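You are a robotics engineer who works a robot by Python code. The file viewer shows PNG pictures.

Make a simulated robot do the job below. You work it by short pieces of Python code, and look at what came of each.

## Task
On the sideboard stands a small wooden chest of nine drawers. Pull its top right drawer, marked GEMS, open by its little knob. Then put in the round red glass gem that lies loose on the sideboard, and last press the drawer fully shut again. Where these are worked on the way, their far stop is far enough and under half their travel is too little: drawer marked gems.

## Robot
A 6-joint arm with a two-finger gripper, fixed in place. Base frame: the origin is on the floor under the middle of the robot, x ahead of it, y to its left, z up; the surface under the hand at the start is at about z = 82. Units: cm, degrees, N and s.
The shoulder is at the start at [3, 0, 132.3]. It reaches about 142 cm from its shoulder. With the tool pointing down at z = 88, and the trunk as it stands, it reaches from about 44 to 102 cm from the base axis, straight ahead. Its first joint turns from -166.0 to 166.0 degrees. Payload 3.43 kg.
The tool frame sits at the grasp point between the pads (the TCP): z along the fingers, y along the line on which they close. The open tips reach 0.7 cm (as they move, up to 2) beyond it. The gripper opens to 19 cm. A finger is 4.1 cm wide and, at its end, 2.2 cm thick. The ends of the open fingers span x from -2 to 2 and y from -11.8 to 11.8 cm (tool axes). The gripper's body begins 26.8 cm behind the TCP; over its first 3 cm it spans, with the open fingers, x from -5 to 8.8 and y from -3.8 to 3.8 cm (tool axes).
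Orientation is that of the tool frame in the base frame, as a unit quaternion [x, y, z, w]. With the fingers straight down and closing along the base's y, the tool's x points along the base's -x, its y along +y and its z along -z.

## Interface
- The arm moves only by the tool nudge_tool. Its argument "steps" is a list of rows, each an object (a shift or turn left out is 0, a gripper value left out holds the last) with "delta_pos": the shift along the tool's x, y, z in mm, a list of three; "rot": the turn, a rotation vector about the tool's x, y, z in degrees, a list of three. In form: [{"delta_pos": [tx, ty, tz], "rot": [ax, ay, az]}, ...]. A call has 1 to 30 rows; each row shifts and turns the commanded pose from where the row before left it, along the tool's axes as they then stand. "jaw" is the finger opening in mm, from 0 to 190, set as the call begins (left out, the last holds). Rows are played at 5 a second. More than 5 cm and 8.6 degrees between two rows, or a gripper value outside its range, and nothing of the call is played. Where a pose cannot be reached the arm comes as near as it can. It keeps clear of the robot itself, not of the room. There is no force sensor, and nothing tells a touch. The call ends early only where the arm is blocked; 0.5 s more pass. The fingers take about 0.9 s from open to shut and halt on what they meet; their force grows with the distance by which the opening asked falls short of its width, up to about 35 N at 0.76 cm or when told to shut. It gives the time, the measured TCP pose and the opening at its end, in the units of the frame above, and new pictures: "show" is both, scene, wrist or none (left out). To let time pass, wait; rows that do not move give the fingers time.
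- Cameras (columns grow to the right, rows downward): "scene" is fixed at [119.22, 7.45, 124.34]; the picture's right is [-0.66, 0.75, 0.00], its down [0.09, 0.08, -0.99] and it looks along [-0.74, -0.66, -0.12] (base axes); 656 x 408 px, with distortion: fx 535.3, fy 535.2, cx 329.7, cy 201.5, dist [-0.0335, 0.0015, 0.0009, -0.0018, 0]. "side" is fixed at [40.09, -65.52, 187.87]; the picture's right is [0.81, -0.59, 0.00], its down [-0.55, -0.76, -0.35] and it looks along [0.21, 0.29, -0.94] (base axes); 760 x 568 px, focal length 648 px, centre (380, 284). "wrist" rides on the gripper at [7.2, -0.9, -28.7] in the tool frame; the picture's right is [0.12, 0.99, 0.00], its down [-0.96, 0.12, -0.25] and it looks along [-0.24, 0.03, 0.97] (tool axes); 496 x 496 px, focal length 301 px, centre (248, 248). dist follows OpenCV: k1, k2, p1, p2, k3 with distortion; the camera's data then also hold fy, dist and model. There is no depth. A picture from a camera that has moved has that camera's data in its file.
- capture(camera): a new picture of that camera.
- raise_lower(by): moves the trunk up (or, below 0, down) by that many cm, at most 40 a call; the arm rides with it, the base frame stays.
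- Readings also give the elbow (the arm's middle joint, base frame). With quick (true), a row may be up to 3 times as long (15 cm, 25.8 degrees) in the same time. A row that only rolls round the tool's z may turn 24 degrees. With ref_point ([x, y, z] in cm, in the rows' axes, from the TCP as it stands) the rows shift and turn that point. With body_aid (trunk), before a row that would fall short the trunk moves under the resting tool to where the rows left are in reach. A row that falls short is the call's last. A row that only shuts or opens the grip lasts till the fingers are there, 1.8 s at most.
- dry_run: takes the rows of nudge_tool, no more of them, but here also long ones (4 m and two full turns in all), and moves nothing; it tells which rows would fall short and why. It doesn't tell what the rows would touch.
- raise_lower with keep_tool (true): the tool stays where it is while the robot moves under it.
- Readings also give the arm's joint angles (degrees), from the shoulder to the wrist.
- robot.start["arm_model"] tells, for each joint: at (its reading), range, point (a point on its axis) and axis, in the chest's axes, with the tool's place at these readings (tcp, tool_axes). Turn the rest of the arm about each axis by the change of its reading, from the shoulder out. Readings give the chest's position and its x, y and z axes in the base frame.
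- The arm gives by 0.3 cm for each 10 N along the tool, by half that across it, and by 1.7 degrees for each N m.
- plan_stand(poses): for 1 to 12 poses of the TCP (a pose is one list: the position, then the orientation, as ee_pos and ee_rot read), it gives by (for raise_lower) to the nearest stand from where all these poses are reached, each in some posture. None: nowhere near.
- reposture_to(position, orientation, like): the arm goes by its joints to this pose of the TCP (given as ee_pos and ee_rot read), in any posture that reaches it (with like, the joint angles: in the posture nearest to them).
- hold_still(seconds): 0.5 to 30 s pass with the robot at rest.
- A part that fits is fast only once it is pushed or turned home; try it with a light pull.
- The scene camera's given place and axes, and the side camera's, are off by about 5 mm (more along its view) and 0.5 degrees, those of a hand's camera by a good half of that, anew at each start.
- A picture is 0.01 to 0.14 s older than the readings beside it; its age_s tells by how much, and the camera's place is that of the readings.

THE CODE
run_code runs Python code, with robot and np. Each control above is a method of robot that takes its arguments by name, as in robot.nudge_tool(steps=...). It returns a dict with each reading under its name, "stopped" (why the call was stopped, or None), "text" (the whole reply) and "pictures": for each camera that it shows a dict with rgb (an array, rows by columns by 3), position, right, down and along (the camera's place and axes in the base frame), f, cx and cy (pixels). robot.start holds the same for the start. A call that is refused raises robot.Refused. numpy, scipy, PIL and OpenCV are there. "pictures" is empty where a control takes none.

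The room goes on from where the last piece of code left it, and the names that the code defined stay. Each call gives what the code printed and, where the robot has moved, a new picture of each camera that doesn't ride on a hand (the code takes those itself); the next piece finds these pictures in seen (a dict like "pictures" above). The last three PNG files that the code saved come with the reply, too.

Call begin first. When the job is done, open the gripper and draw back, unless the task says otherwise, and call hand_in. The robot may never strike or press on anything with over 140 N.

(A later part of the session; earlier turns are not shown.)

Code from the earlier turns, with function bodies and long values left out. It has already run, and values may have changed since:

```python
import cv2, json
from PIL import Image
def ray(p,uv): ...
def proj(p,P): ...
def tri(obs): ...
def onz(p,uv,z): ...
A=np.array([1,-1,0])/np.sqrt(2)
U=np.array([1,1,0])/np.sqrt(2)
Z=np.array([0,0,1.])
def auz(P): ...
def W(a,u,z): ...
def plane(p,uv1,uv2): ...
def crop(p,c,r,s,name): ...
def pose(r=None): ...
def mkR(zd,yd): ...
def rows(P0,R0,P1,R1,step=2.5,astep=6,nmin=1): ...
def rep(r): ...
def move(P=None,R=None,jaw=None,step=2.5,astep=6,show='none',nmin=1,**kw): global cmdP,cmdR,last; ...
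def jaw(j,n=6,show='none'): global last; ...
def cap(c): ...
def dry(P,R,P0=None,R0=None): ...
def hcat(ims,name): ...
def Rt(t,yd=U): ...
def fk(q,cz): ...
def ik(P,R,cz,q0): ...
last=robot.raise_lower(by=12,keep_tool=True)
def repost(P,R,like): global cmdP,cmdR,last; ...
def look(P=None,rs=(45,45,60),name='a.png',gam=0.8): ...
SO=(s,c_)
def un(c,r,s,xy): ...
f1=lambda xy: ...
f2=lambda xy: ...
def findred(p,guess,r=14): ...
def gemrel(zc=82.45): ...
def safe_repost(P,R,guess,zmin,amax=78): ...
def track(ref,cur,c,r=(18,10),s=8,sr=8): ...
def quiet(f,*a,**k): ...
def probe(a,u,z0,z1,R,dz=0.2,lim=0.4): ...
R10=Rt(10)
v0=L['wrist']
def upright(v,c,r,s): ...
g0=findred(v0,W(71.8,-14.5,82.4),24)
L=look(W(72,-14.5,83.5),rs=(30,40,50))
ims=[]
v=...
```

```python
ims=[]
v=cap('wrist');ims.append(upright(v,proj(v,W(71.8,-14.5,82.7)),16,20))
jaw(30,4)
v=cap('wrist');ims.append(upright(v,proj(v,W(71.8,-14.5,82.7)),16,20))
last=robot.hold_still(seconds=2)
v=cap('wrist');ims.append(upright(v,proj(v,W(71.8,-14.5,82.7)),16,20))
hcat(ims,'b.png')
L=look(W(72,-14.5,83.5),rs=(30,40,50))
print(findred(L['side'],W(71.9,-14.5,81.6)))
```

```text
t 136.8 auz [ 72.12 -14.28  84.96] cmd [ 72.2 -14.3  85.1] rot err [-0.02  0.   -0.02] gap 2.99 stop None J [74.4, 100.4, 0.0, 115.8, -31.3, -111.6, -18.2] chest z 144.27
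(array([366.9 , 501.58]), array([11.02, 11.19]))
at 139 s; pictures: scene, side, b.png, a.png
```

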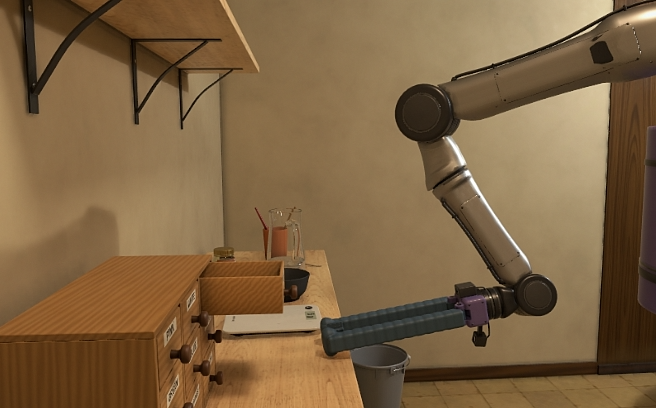

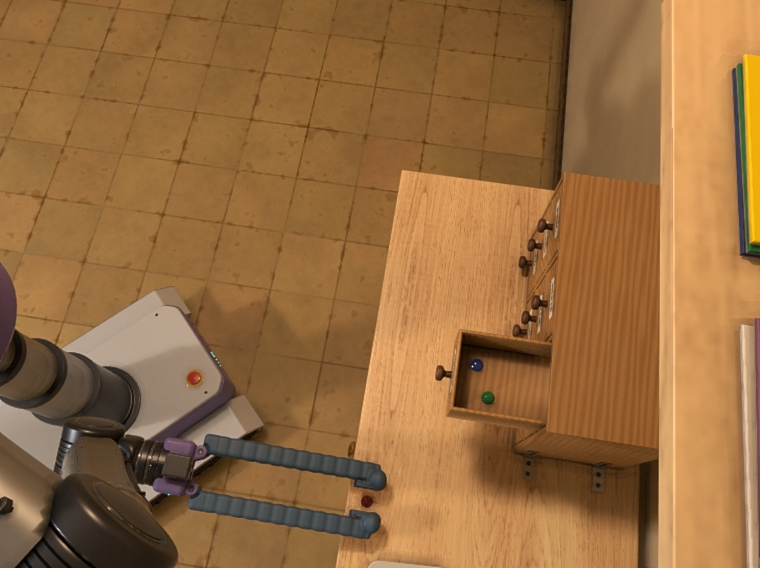

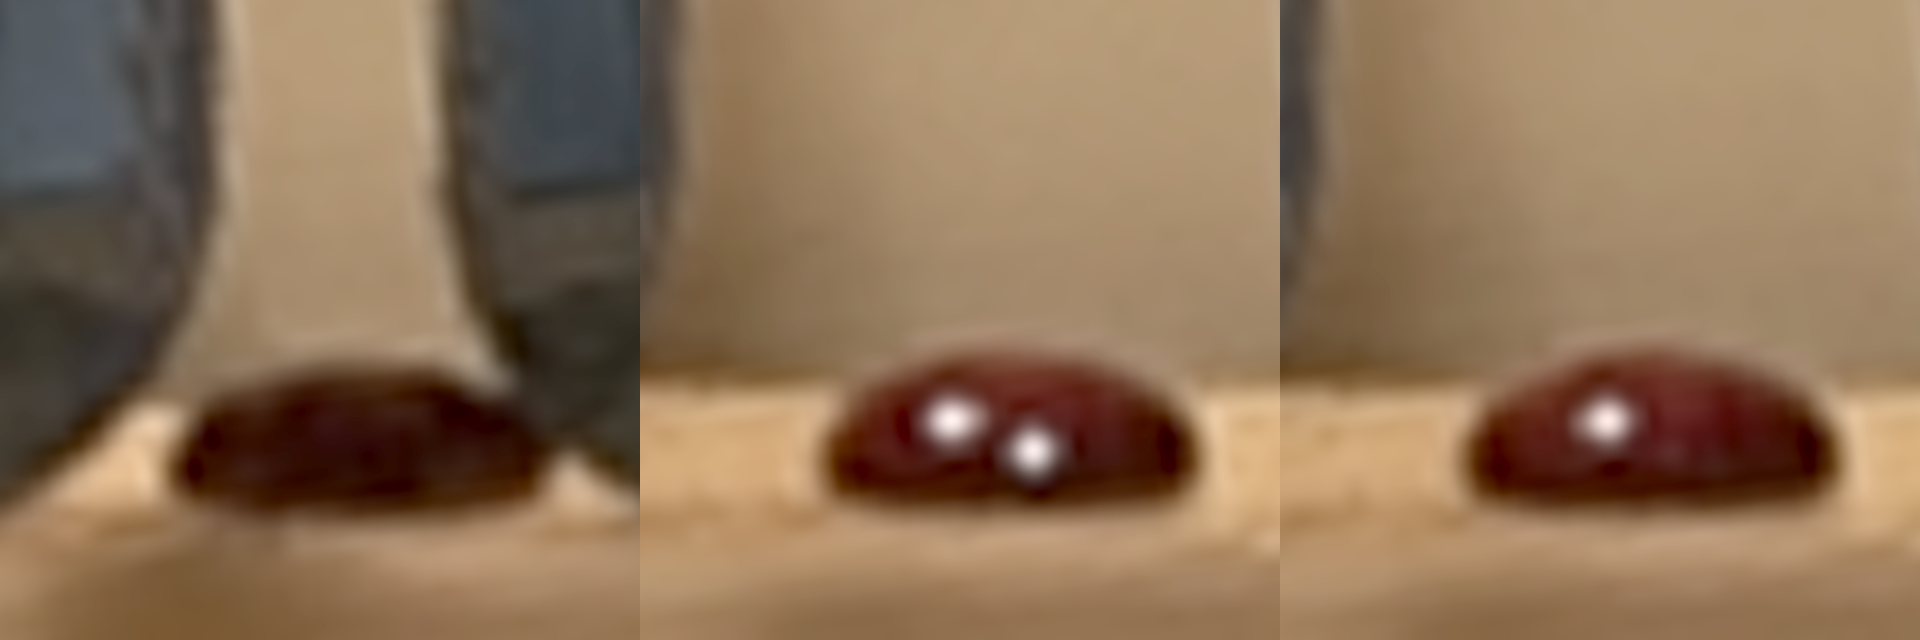

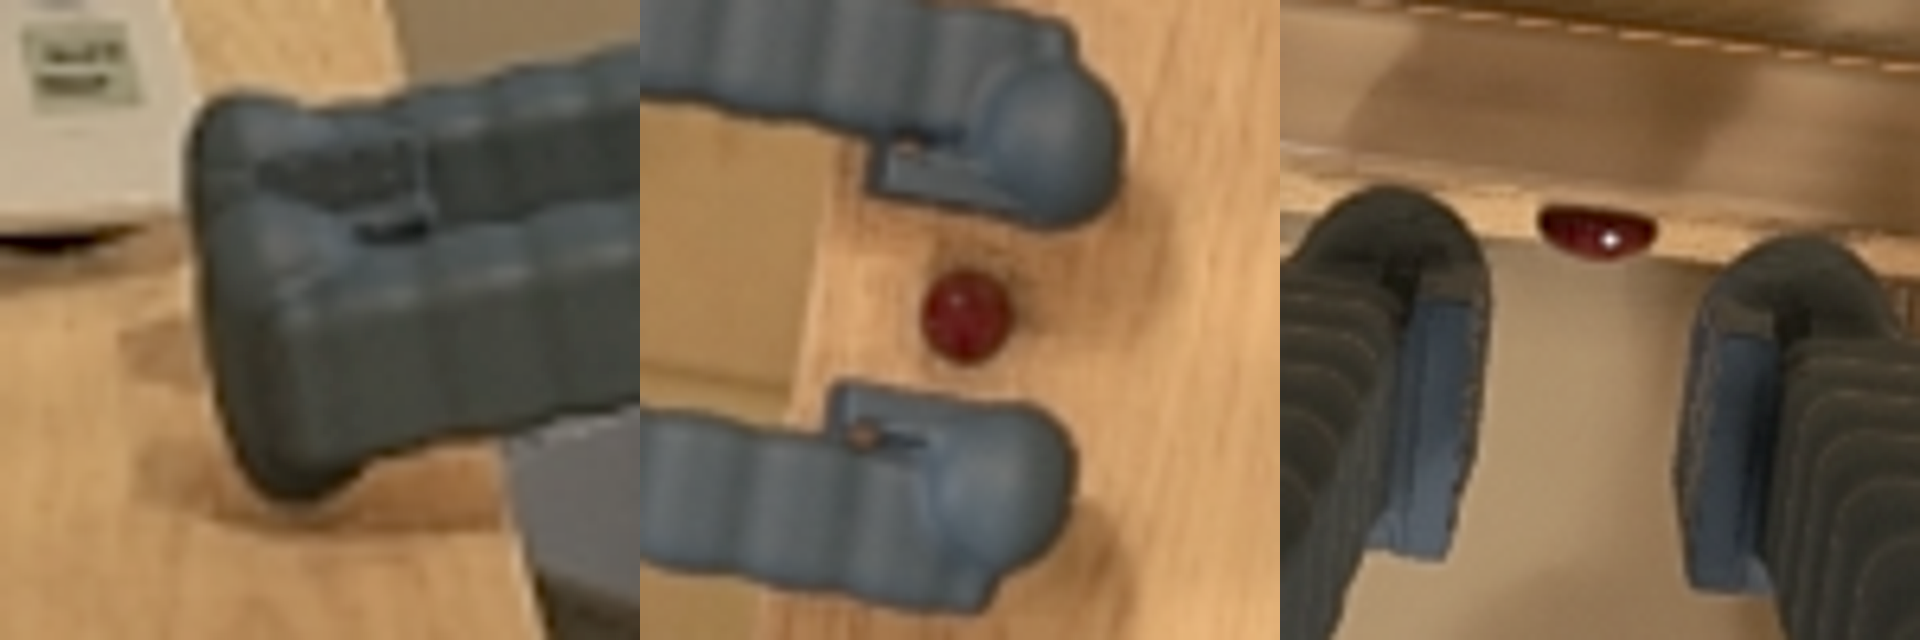

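```python
def Rh(t,psi):
    h=A*np.cos(np.radians(psi))+U*np.sin(np.radians(psi));yd=np.cross(Z,h);t=np.radians(t)
    return mkR(h*np.cos(t)-Z*np.sin(t),yd)
def hd(psi): return A*np.cos(np.radians(psi))+U*np.sin(np.radians(psi))
for cz in (146,135,125,115):
  for psi in (0,10,20,30,40):
    out=[]
    for t in (0,-4,-8):
        q,c=ik(W(71.9,-14.4,84.3)+2.2*hd(psi),Rh(t,psi),cz,[75+psi*.5,100,0,115,-31-psi,-111,-18])
        out.append(q[[0,1,3,4,5,6]].round(0))
    print(cz,psi,*out)
```

```text
146 0 [  73.  109.  102.  -32. -116.  -16.] [  73.  111.   97.  -33. -119.  -15.] [  73.  114.   93.  -33. -121.  -14.]
146 10 [  82.  107.   98.  -50. -107.  -19.] [  82.  110.   94.  -51. -110.  -18.] [  81.  113.   89.  -51. -112.  -17.]
146 20 [ 87. 106.  93. -63. -98. -16.] [  87.  108.   88.  -64. -102.  -15.] [  87.  111.   84.  -65. -105.  -14.]
146 30 [ 90. 105.  86. -75. -93. -10.] [ 90. 108.  81. -76. -96.  -9.] [  90.  111.   76.  -76. -100.   -7.]
146 40 [ 91. 105.  77. -86. -90.  -1.] [ 91. 108.  72. -86. -94.   0.] [ 91. 111.  67. -86. -98.   2.]
135 0 [  73.   99.  116.  -33. -120.  -18.] [  73.  101.  113.  -34. -123.  -18.] [  73.  104.  109.  -35. -126.  -18.]
135 10 [  82.   97.  113.  -51. -110.  -22.] [  82.   99.  109.  -52. -113.  -22.] [  81.  102.  105.  -53. -116.  -22.]
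135 20 [  87.   95.  107.  -64. -100.  -20.] [  87.   98.  104.  -65. -103.  -19.] [  87.  100.  100.  -66. -107.  -19.]
135 30 [ 90.  94. 100. -76. -93. -13.] [ 90.  96.  97. -76. -97. -13.] [  90.   99.   93.  -77. -101.  -12.]
135 40 [ 91.  93.  92. -86. -90.  -5.] [ 91.  96.  88. -87. -94.  -4.] [ 91.  99.  84. -86. -98.  -3.]
125 0 [  73.   89.  128.  -34. -122.  -20.] [  73.   92.  125.  -35. -125.  -20.] [  73.   95.  121.  -36. -128.  -21.]
125 10 [  82.   87.  124.  -51. -111.  -24.] [  82.   90.  121.  -53. -114.  -24.] [  81.   93.  117.  -54. -117.  -24.]
125 20 [  87.   85.  118.  -64. -100.  -21.] [  87.   88.  115.  -65. -104.  -21.] [  87.   91.  112.  -67. -108.  -21.]
125 30 [ 90.  84. 111. -76. -94. -14.] [ 90.  86. 108. -77. -97. -14.] [  90.   89.  105.  -77. -101.  -14.]
125 40 [ 91.  83. 102. -86. -90.  -5.] [ 91.  86.  99. -87. -94.  -5.] [ 91.  89.  96. -87. -98.  -5.]
115 0 [  73.   79.  138.  -34. -122.  -20.] [  73.   82.  135.  -36. -126.  -21.] [  73.   85.  132.  -37. -129.  -21.]
115 10 [  82.   77.  133.  -51. -110.  -23.] [  82.   80.  131.  -53. -114.  -24.] [  81.   83.  128.  -54. -118.  -25.]
115 20 [  87.   75.  127.  -64. -100.  -19.] [  87.   78.  125.  -65. -104.  -20.] [  87.   81.  122.  -67. -108.  -21.]
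115 30 [ 90.  73. 119. -76. -93. -12.] [ 90.  76. 117. -76. -97. -13.] [  90.   79.  115.  -77. -101.  -14.]
115 40 [ 91.  73. 111. -86. -90.  -4.] [ 91.  76. 108. -87. -94.  -4.] [ 91.  79. 106. -87. -98.  -5.]
at 139 s; pictures: none, as the robot has not moved
```

```python
move(W(72.2,-14.3,87.5),R10,step=0.8,jaw=32)
psi=14;Rp=Rh(-6.5,psi);G0=W(71.8,-14.33,0)
Pp=G0+1.6*hd(psi)
dry(Pp+87.5*Z,Rh(10,psi))
move(Pp+87.5*Z,Rh(10,psi),astep=2.5)
dry(Pp+87*Z,Rp)
move(Pp+87*Z,Rp,astep=2.5)
move(Pp+85.6*Z,Rp,step=0.5)
L=look(W(72,-14.5,83.5),rs=(35,40,60))
```

```text
t 139.9 auz [ 72.34 -14.28  87.44] cmd [ 72.2 -14.3  87.5] rot err [-0.17  0.16 -0.09] gap 3.18 stop None J [74.2, 98.0, 0.0, 118.9, -31.1, -112.1, -18.5] chest z 144.27
every row is in reach
t 141.6 auz [ 73.36 -14.03  87.38] cmd [ 73.35 -13.94  87.5 ] rot err [ 0.21 -0.31 -0.23] gap 3.18 stop None J [84.4, 95.0, 0.0, 112.2, -52.6, -96.8, -21.9] chest z 144.27
every row is in reach
t 143.4 auz [ 73.38 -14.01  86.8 ] cmd [ 73.35 -13.94  87.  ] rot err [ 0.22  0.09 -0.08] gap 3.18 stop None J [84.9, 106.8, 0.0, 96.1, -58.3, -109.5, -19.5] chest z 144.27
t 144.3 auz [ 73.49 -14.23  85.44] cmd [ 73.35 -13.94  85.6 ] rot err [ 0.22 -0.07 -0.04] gap 3.18 stop None J [84.9, 108.1, 0.0, 94.1, -58.1, -109.2, -18.8] chest z 144.26
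at 144 s; pictures: scene, side, a.png
```

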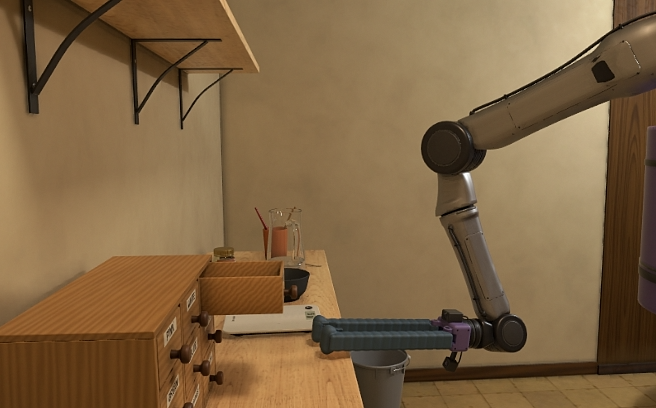

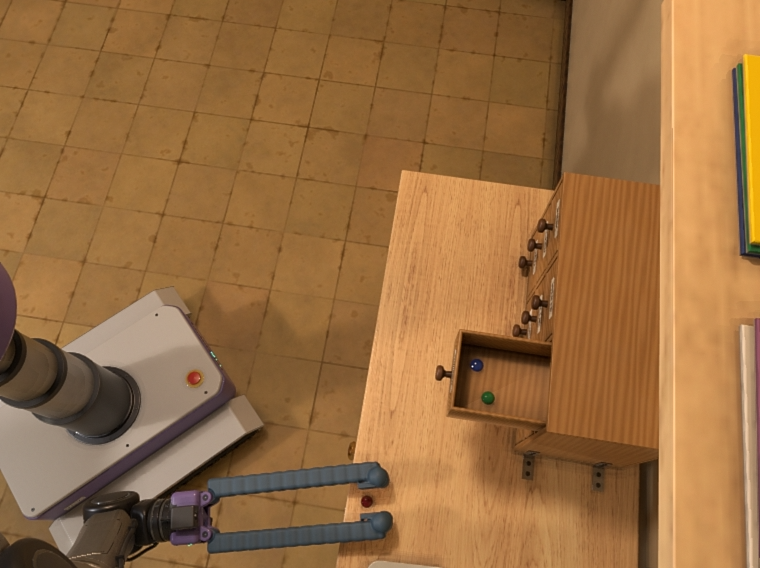

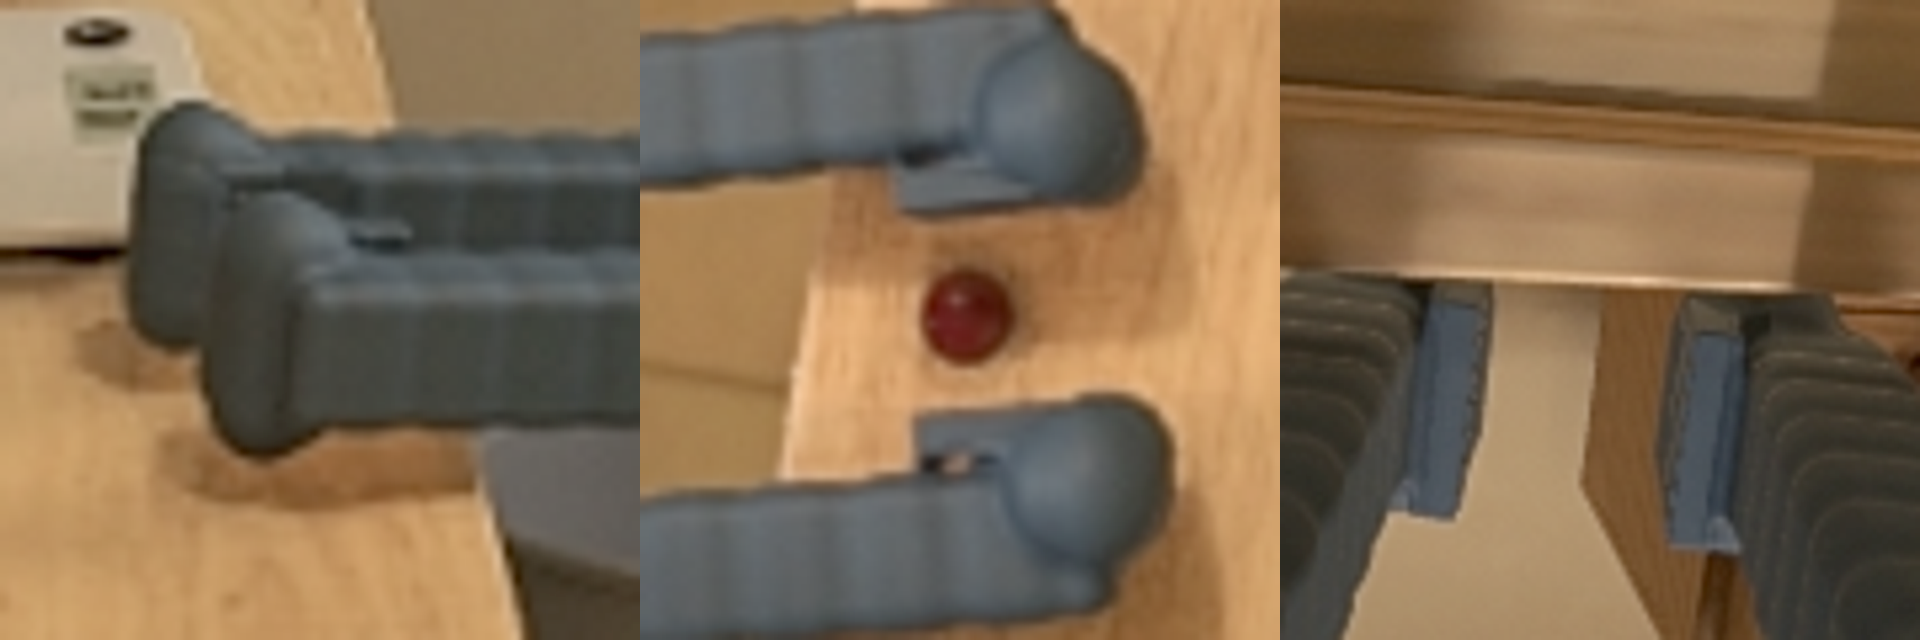

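```python
Pp=G0+1.3*hd(psi)
move(Pp+85.2*Z,Rp,step=0.3,jaw=27)
probe(Pp@A,Pp@U,85.0,83.8,Rp,dz=0.15,lim=0.25)
L=look(W(72,-14.5,83.5),rs=(35,40,60))
```

```text
t 145.1 auz [ 73.22 -14.06  85.07] cmd [ 73.06 -14.02  85.2 ] rot err [ 0.22 -0.07 -0.04] gap 2.74 stop None J [85.1, 108.6, 0.0, 93.7, -58.3, -109.1, -19.0] chest z 144.27
85.0 [ 73.2  -14.09  84.82] 85.1778854605736
cmd 84.85 read 84.75 fk 84.90 img 84.87 dx 0.00 [ 0.22 -0.07 -0.04]
cmd 84.70 read 84.57 fk 84.81 img 84.74 dx 0.03 [ 0.22 -0.07 -0.04]
cmd 84.55 read 84.37 fk 84.61 img 84.58 dx 0.13 [ 0.3   0.11 -0.01]
cmd 84.40 read 84.41 fk 84.60 img 84.47 dx 0.11 [ 0.04  0.01 -0.05]
cmd 84.25 read 84.39 fk 84.63 img 84.47 dx 0.11 [ 0.13  0.22 -0.2 ]
cmd 84.10 read 84.39 fk 84.45 img 84.45 dx 0.11 [ 0.03  0.12 -0.25]
at 150 s; pictures: scene, side, a.png
```

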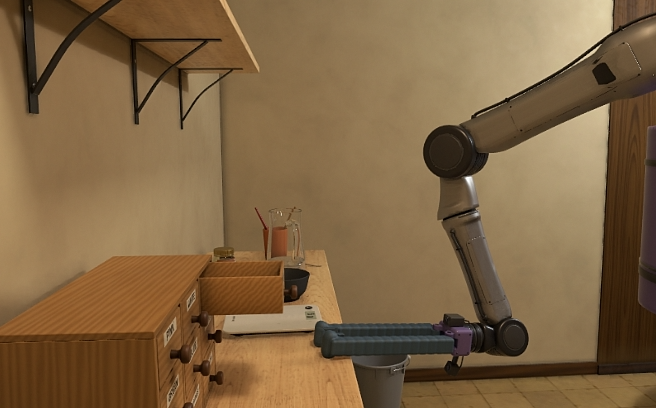

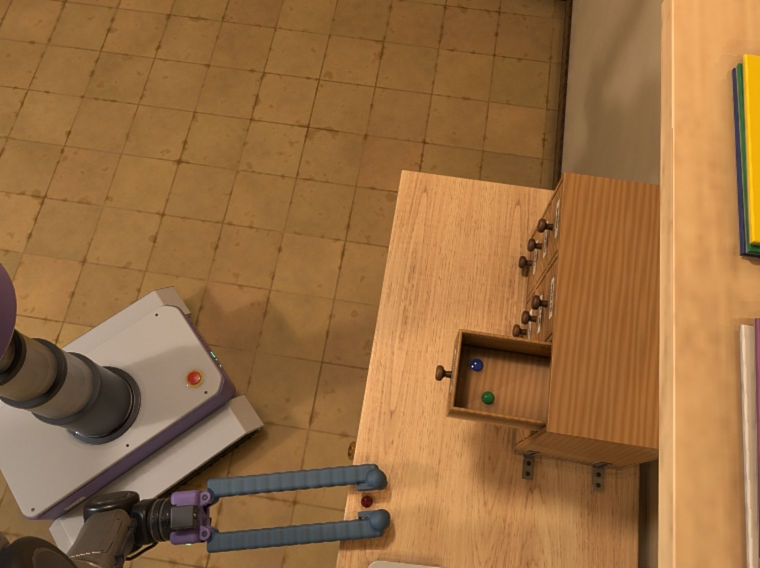

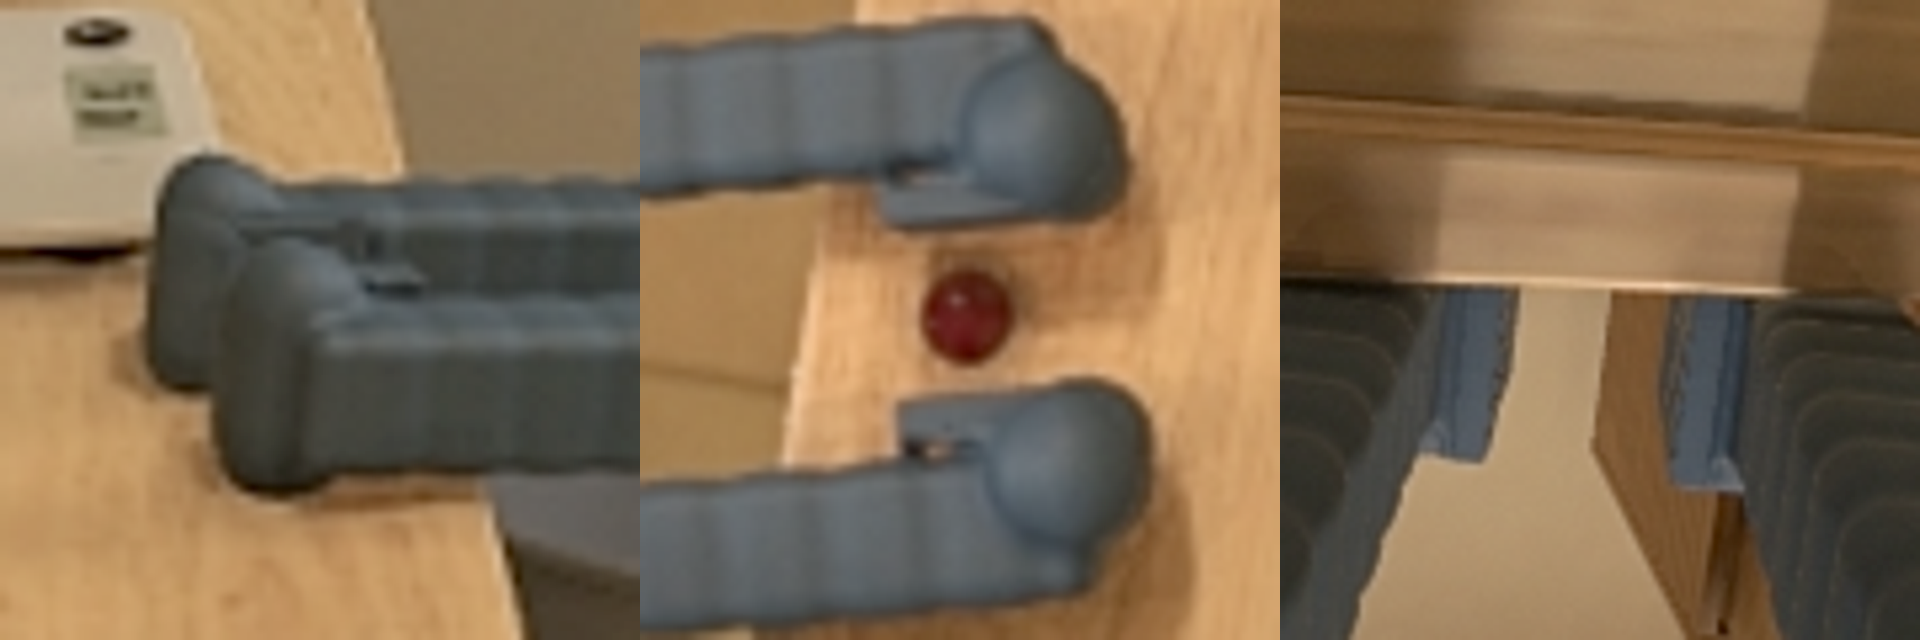

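```python
move(Pp+84.3*Z,Rp,step=0.1)
jaw(21,3)
jaw(14,4)
L=look(W(72,-14.5,83.5),rs=(35,40,60))
```

```text
t 151.0 auz [ 73.01 -14.05  84.39] cmd [ 73.06 -14.02  84.3 ] rot err [ 0.06  0.24 -0.12] gap 2.74 stop None J [85.2, 109.1, 0.0, 93.0, -58.2, -108.7, -18.9] chest z 144.26
t 152.5 auz [ 72.99 -13.99  84.39] cmd [ 73.06 -14.02  84.3 ] rot err [-0.04  0.19 -0.01] gap 2.03 stop None J [85.3, 109.1, 0.0, 92.9, -58.5, -108.5, -18.8] chest z 144.27
t 154.0 auz [ 72.99 -14.1   84.39] cmd [ 73.06 -14.02  84.3 ] rot err [ 0.13  0.06 -0.16] gap 1.39 stop None J [85.3, 109.1, 0.0, 92.8, -58.4, -108.7, -18.8] chest z 144.27
at 154 s; pictures: scene, side, a.png
```

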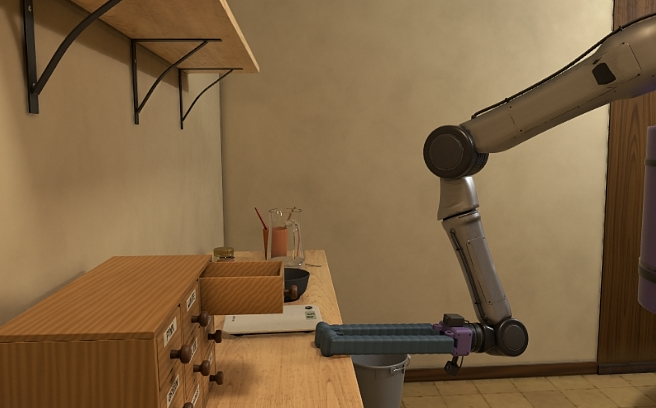

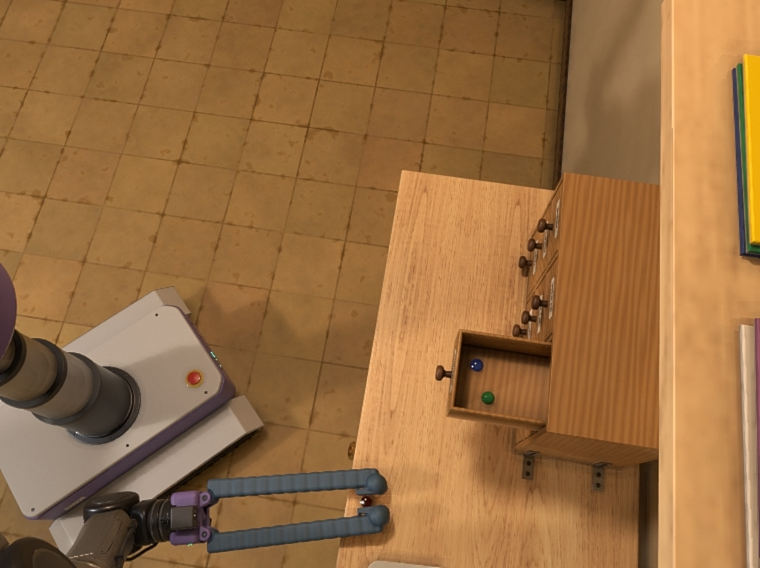

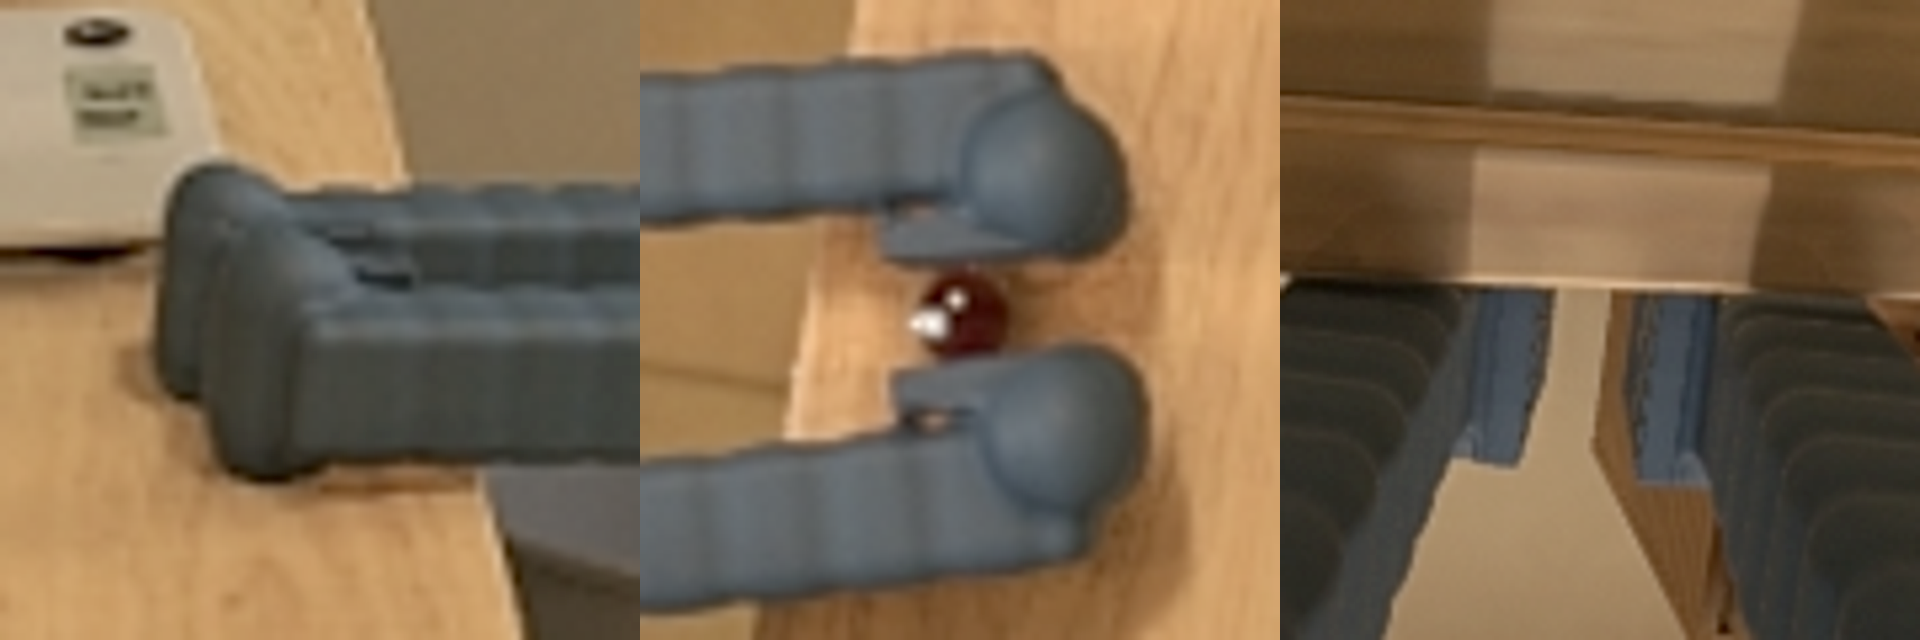

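```python
jaw(10.5,4)
L=look(W(72,-14.5,83.5),rs=(35,30,60))
```

```text
t 155.2 auz [ 72.99 -14.07  84.39] cmd [ 73.06 -14.02  84.3 ] rot err [ 0.13  0.06 -0.16] gap 1.33 stop None J [85.3, 109.1, 0.0, 92.8, -58.4, -108.7, -18.8] chest z 144.27
at 155 s; pictures: scene, side, a.png
```

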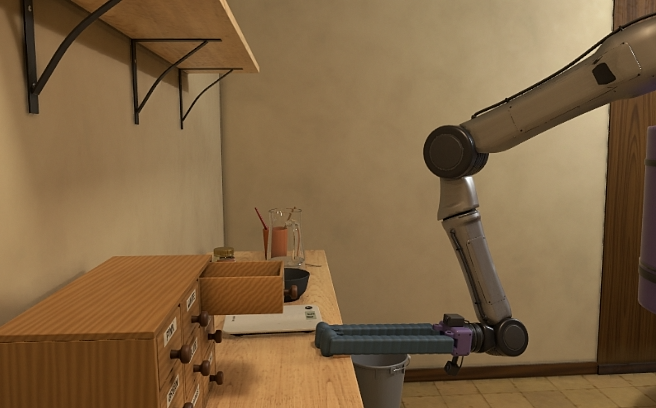

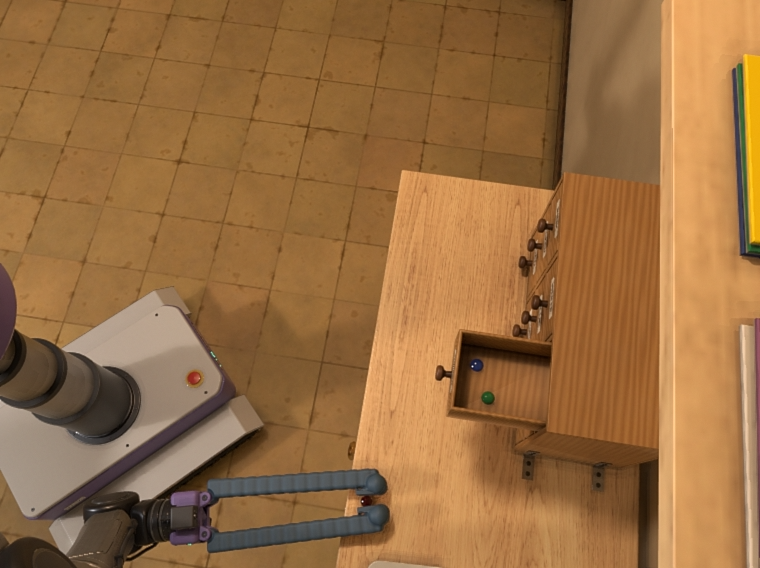

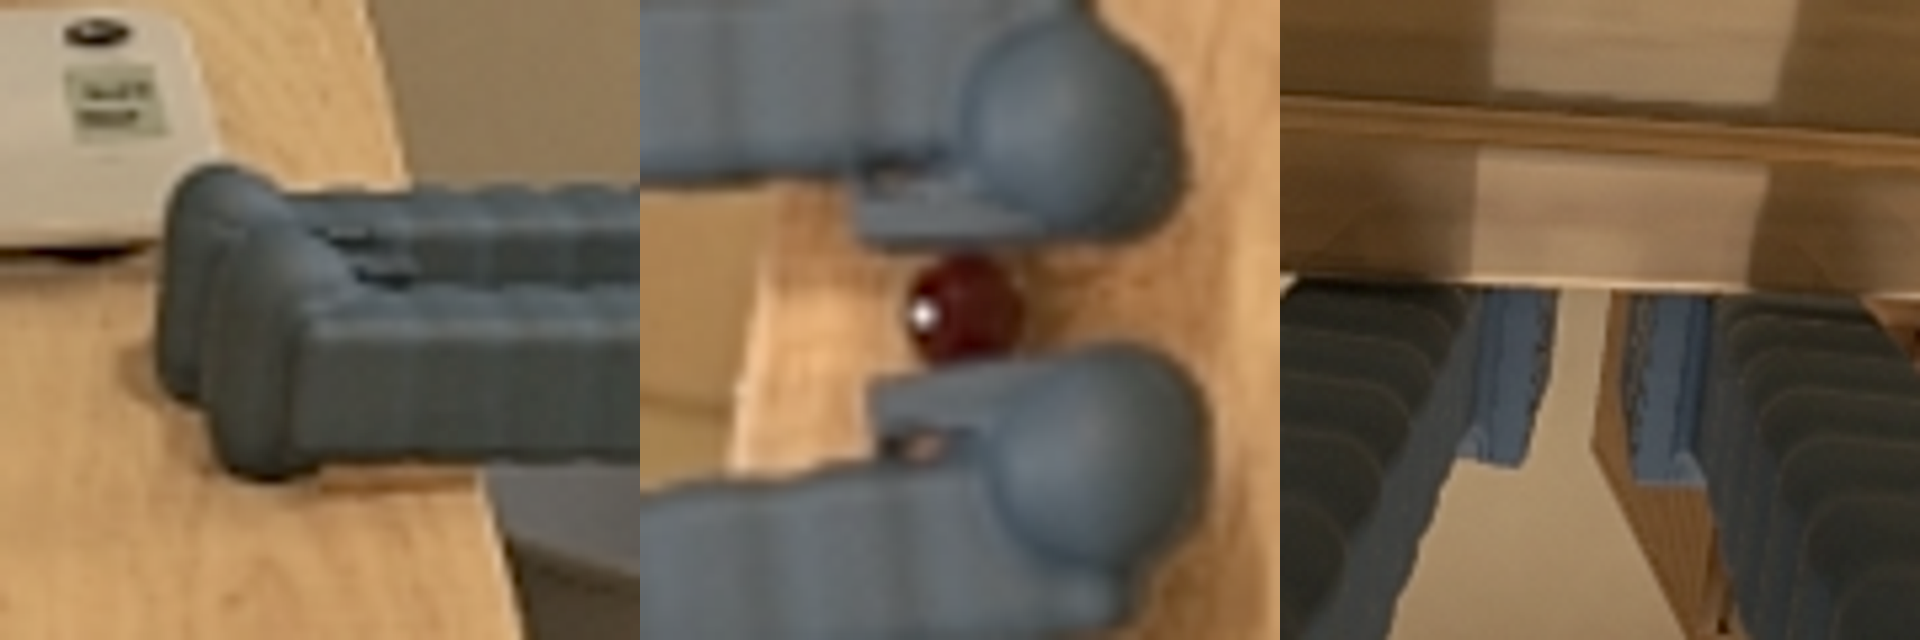

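```python
move(Pp+84.9*Z,Rp,step=0.1)
if last['finger_gap']>1.2: move(Pp+86.0*Z,Rp,step=0.2)
L=look(pose()[0]-1.3*hd(psi)-Z,rs=(35,30,50))
```

```text
t 156.9 auz [ 72.98 -14.11  84.8 ] cmd [ 73.06 -14.02  84.9 ] rot err [ 0.21  0.24 -0.13] gap 1.26 stop None J [85.3, 108.6, 0.0, 93.7, -58.4, -108.9, -19.1] chest z 144.27
t 158.4 auz [ 73.06 -14.09  86.03] cmd [ 73.06 -14.02  86.  ] rot err [ 0.06  0.24 -0.12] gap 1.26 stop None J [85.3, 107.5, 0.0, 95.3, -58.6, -109.1, -19.6] chest z 144.27
at 158 s; pictures: scene, side, a.png
```

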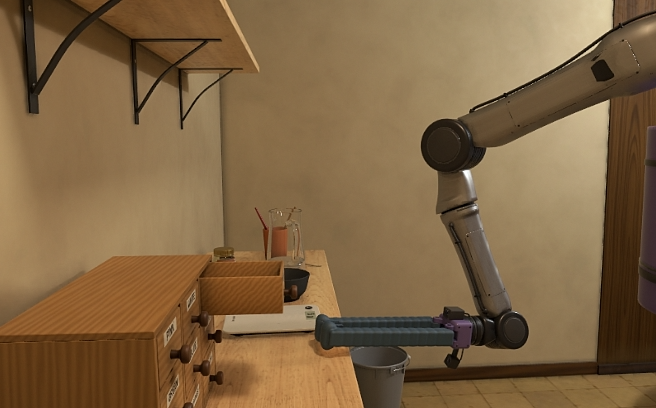

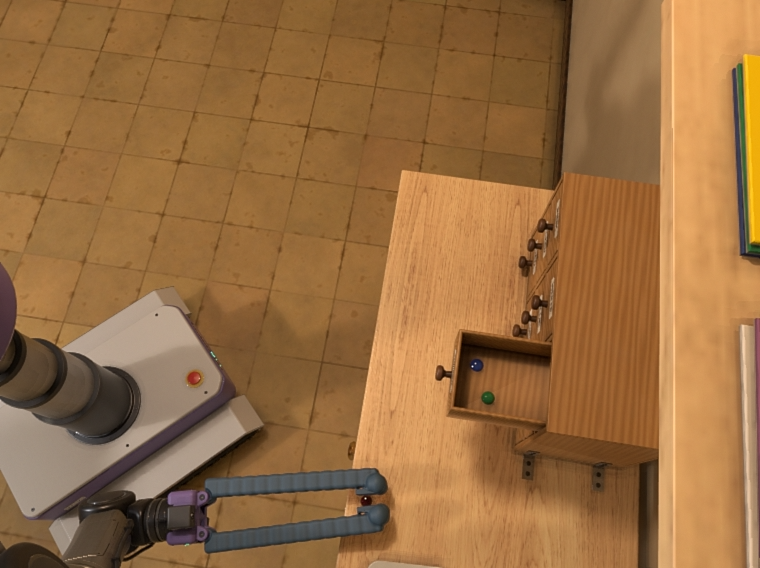

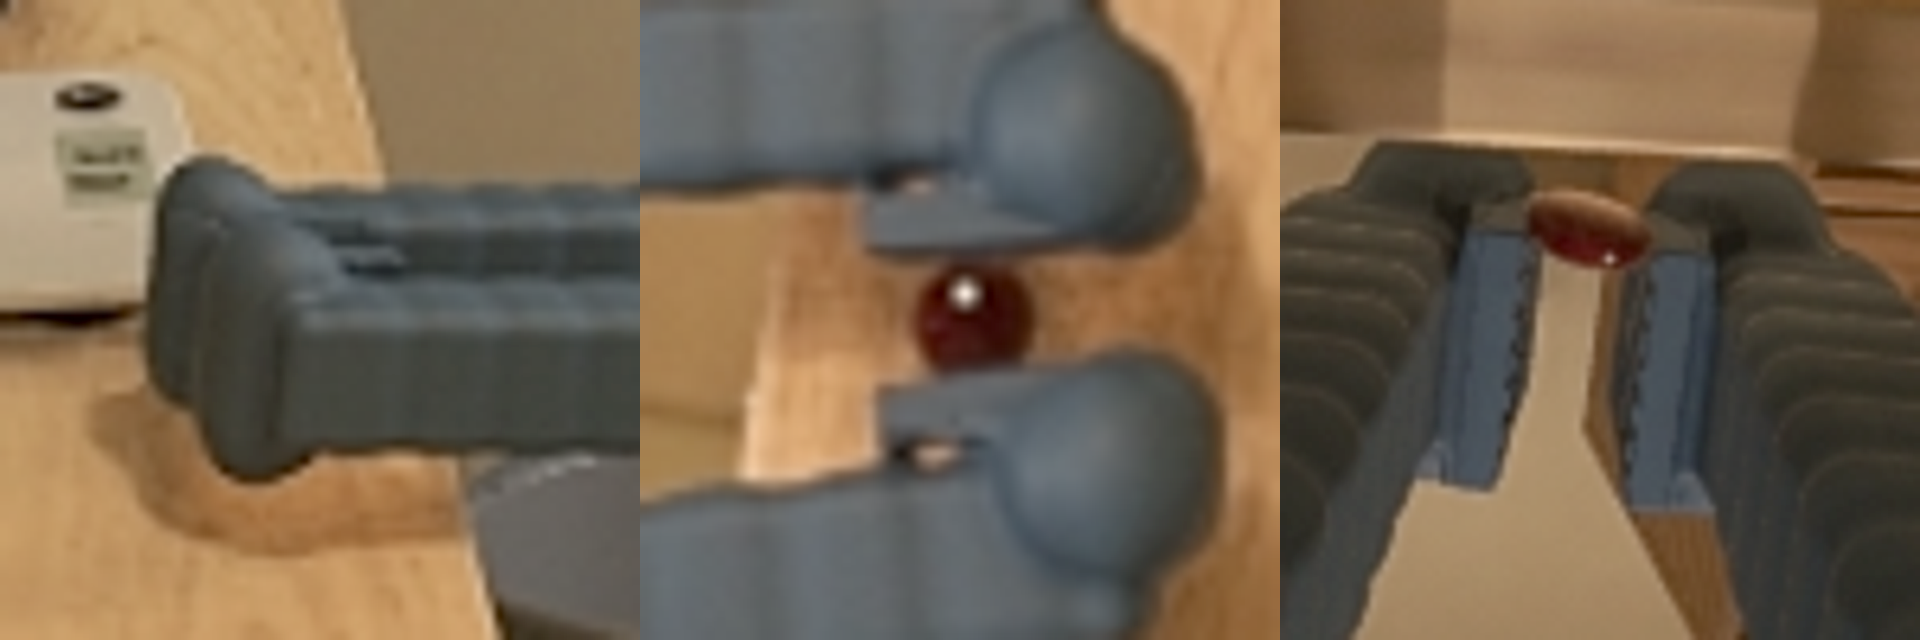

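```python
def gemw(v=None):
    v=v or cap('wrist');P,R=pose();return upright(v,proj(v,P+R.apply([1.6,0,-1.6])),24,13)
ims=[gemw()]
for s_ in (4,8):
    last=robot.hold_still(seconds=s_);print(last['finger_gap']);ims.append(gemw())
hcat(ims,'b.png')
```

```text
1.26
1.26
at 170 s; pictures: scene, side, b.png
```

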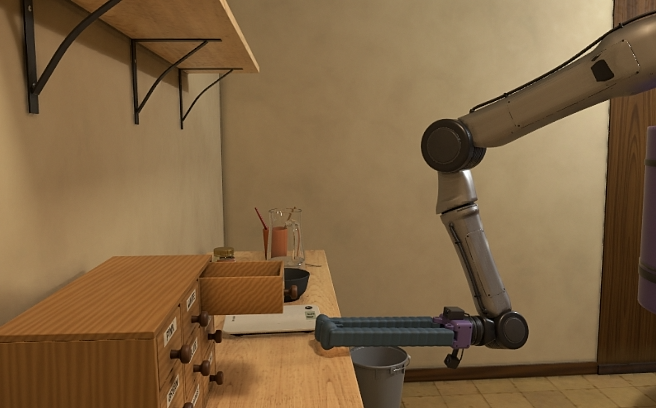

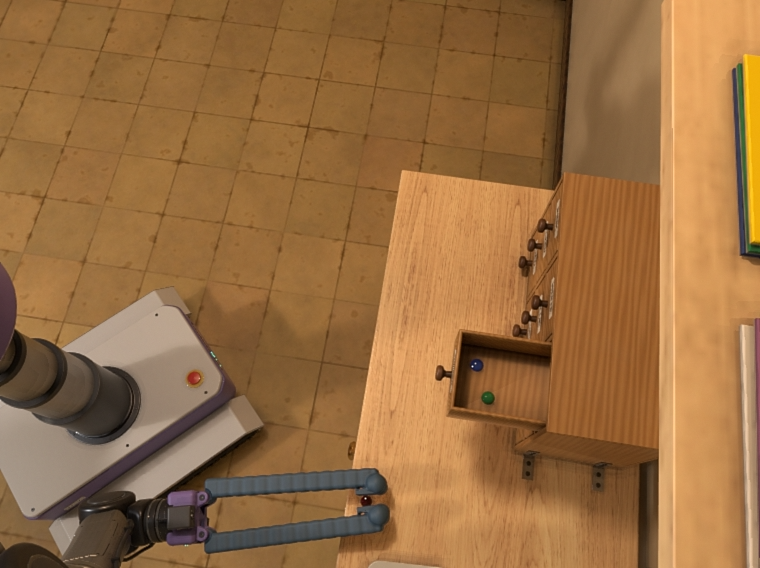

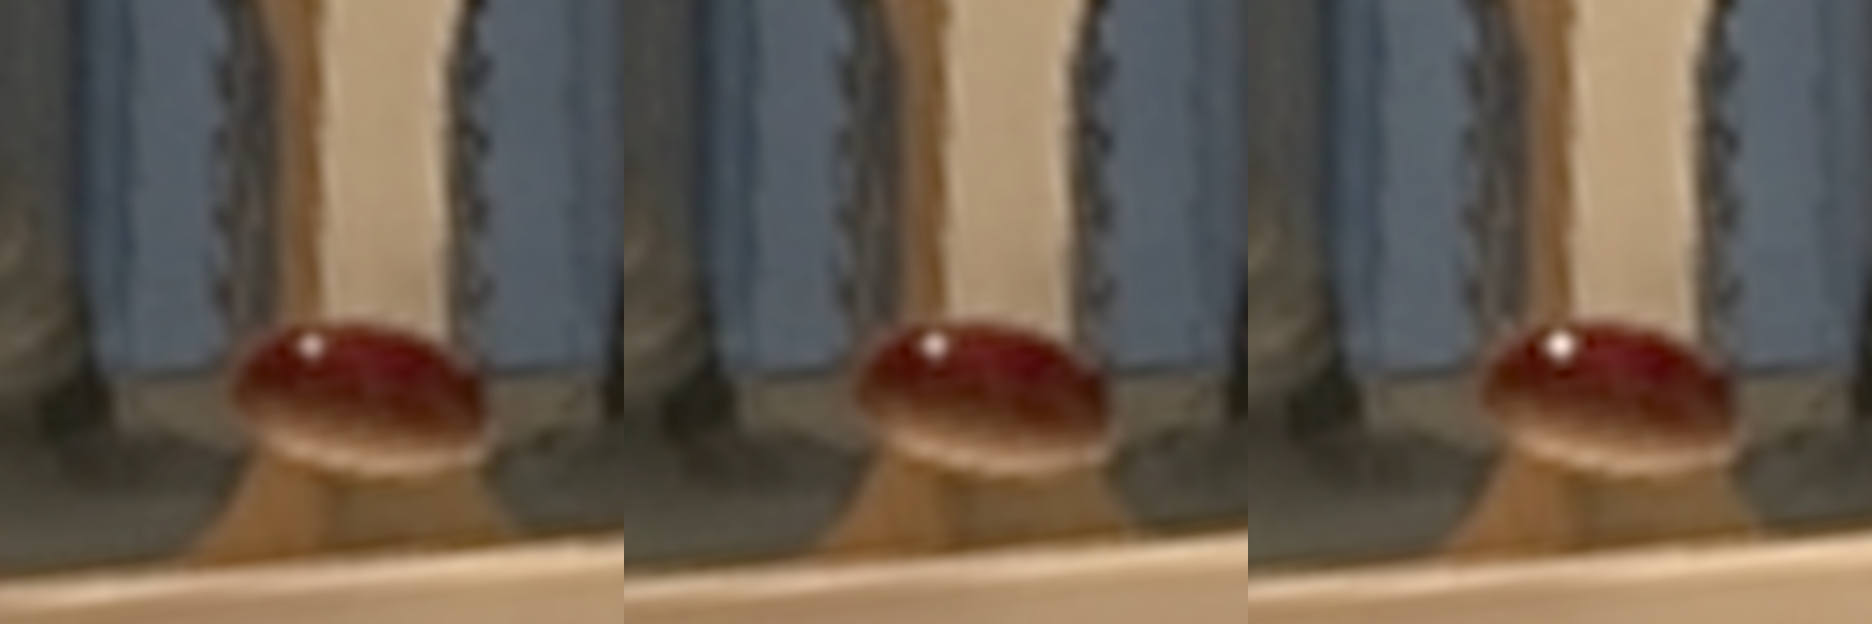

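```python
ims=[]
move(Pp+86.5*Z,Rh(10,10),step=0.5,astep=2)
move(W(79,-12.5,86.5),Rh(20,3),step=0.7,astep=1.5)
ims.append(gemw())
R33=Rt(33)
if last['finger_gap']>1.18:
    move(W(82,-11.5,87),R33,step=0.7,astep=1.5);ims.append(gemw())
hcat(ims,'b.png')
dry(W(83,-11.5,108),R33)
dry(W(90.5,3.3,108),R33,W(83,-11.5,108),R33) if False else None
print([ik(P,R33,144.2,last['joint angles'])[0].round(0) for P in (W(83,-11.5,108),W(88,3.3,108),W(91,3.3,100.5))])
# drawer heights from the scene picture
def onu(p,uv,u):
    o,d=ray(p,uv);return o+d*(u-o@U)/(d@U)
print(auz(onu(SO[1],f2((785,390)),8.93)),auz(onu(SO[1],f2((783,682)),8.93)))
```

```text
t 172.7 auz [ 73.02 -13.95  86.56] cmd [ 73.06 -14.02  86.5 ] rot err [0.04 0.14 0.04] gap 1.26 stop None J [82.2, 96.6, 0.0, 113.5, -47.3, -100.7, -21.9] chest z 144.27
t 174.9 auz [ 78.86 -12.76  86.42] cmd [ 79.  -12.5  86.5] rot err [0.08 0.2  0.12] gap 1.26 stop None J [68.8, 88.6, 0.0, 118.6, -24.9, -94.5, -11.8] chest z 144.27
t 177.1 auz [ 82.   -11.47  86.93] cmd [ 82.  -11.5  87. ] rot err [-0.03  0.03  0.1 ] gap 1.26 stop None J [62.0, 77.9, 0.0, 120.9, -14.7, -75.0, -5.4] chest z 144.16
every row is in reach
[array([ 61.,  54.,   0., 133., -15., -64.,  -2.]), array([ 44.,  55.,   0., 129.,   1., -60.,   0.]), array([ 44.,  63.,   0., 121.,   1., -61.,   0.])]
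[ 81.25   8.93 102.82] [81.35  8.93 97.  ]
at 177 s; pictures: scene, side, b.png
```

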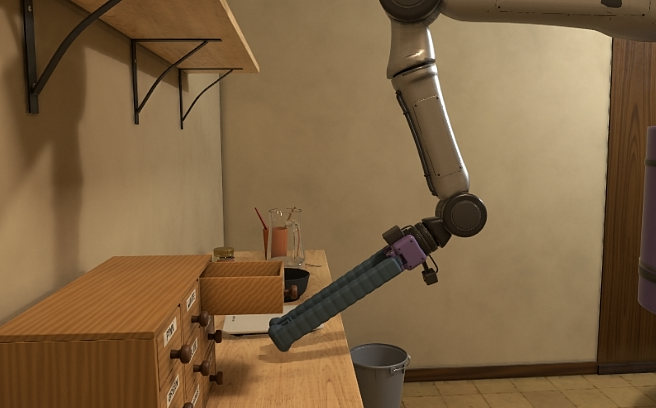

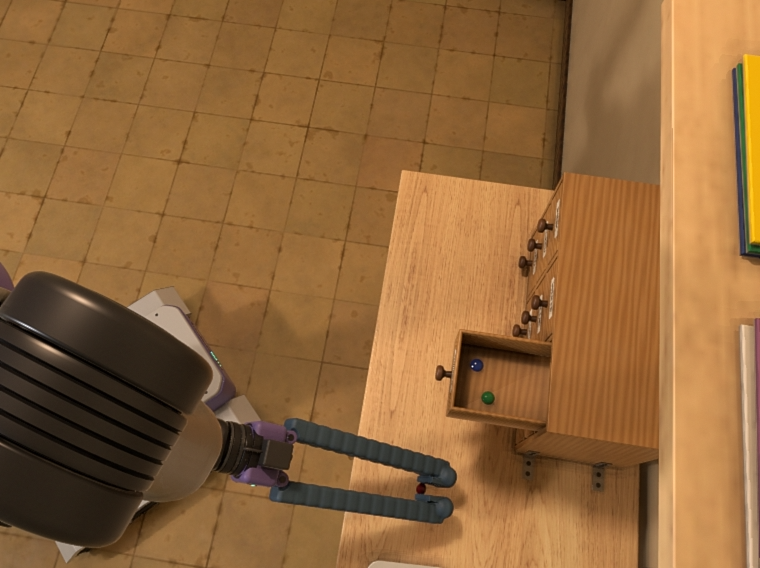

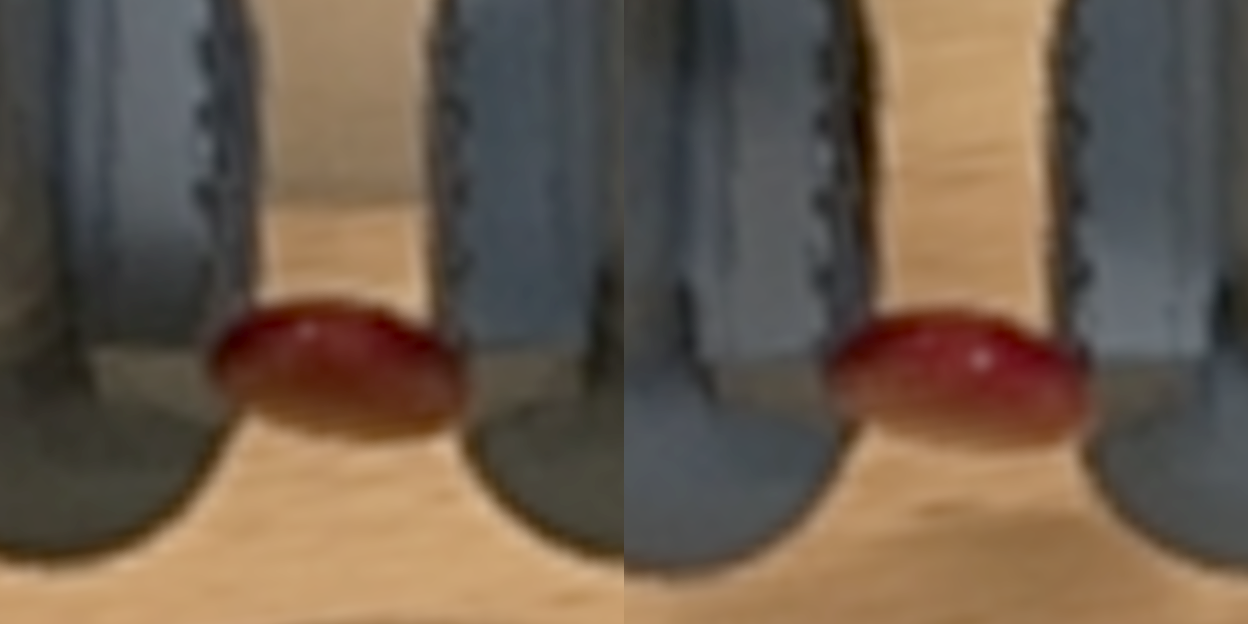

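```python
move(W(85,-11,107.8),R33,step=1.2)
assert last['finger_gap']>1.18
move(W(89.5,3.3,107.8),R33,step=1.2)
move(W(90,3.3,106.3),R33,step=0.6)
L=look(W(87,3.3,103),rs=(60,70,70))
```

```text
t 181.1 auz [ 84.84 -10.85 107.71] cmd [ 85.  -11.  107.8] rot err [-0.08  0.16  0.12] gap 1.26 stop None J [60.3, 54.4, 0.0, 130.6, -14.6, -61.6, -1.3] chest z 144.16
t 184.1 auz [ 89.48   3.28 107.7 ] cmd [ 89.5   3.3 107.8] rot err [-0.08  0.16  0.12] gap 1.26 stop None J [43.7, 54.6, 0.0, 126.8, 1.3, -58.3, 0.2] chest z 144.16
t 185.3 auz [ 89.92   3.41 106.23] cmd [ 90.    3.3 106.3] rot err [0.05 0.21 0.05] gap 1.26 stop None J [43.8, 56.3, 0.0, 125.6, 1.1, -58.8, 0.2] chest z 144.16
at 185 s; pictures: scene, side, a.png
```

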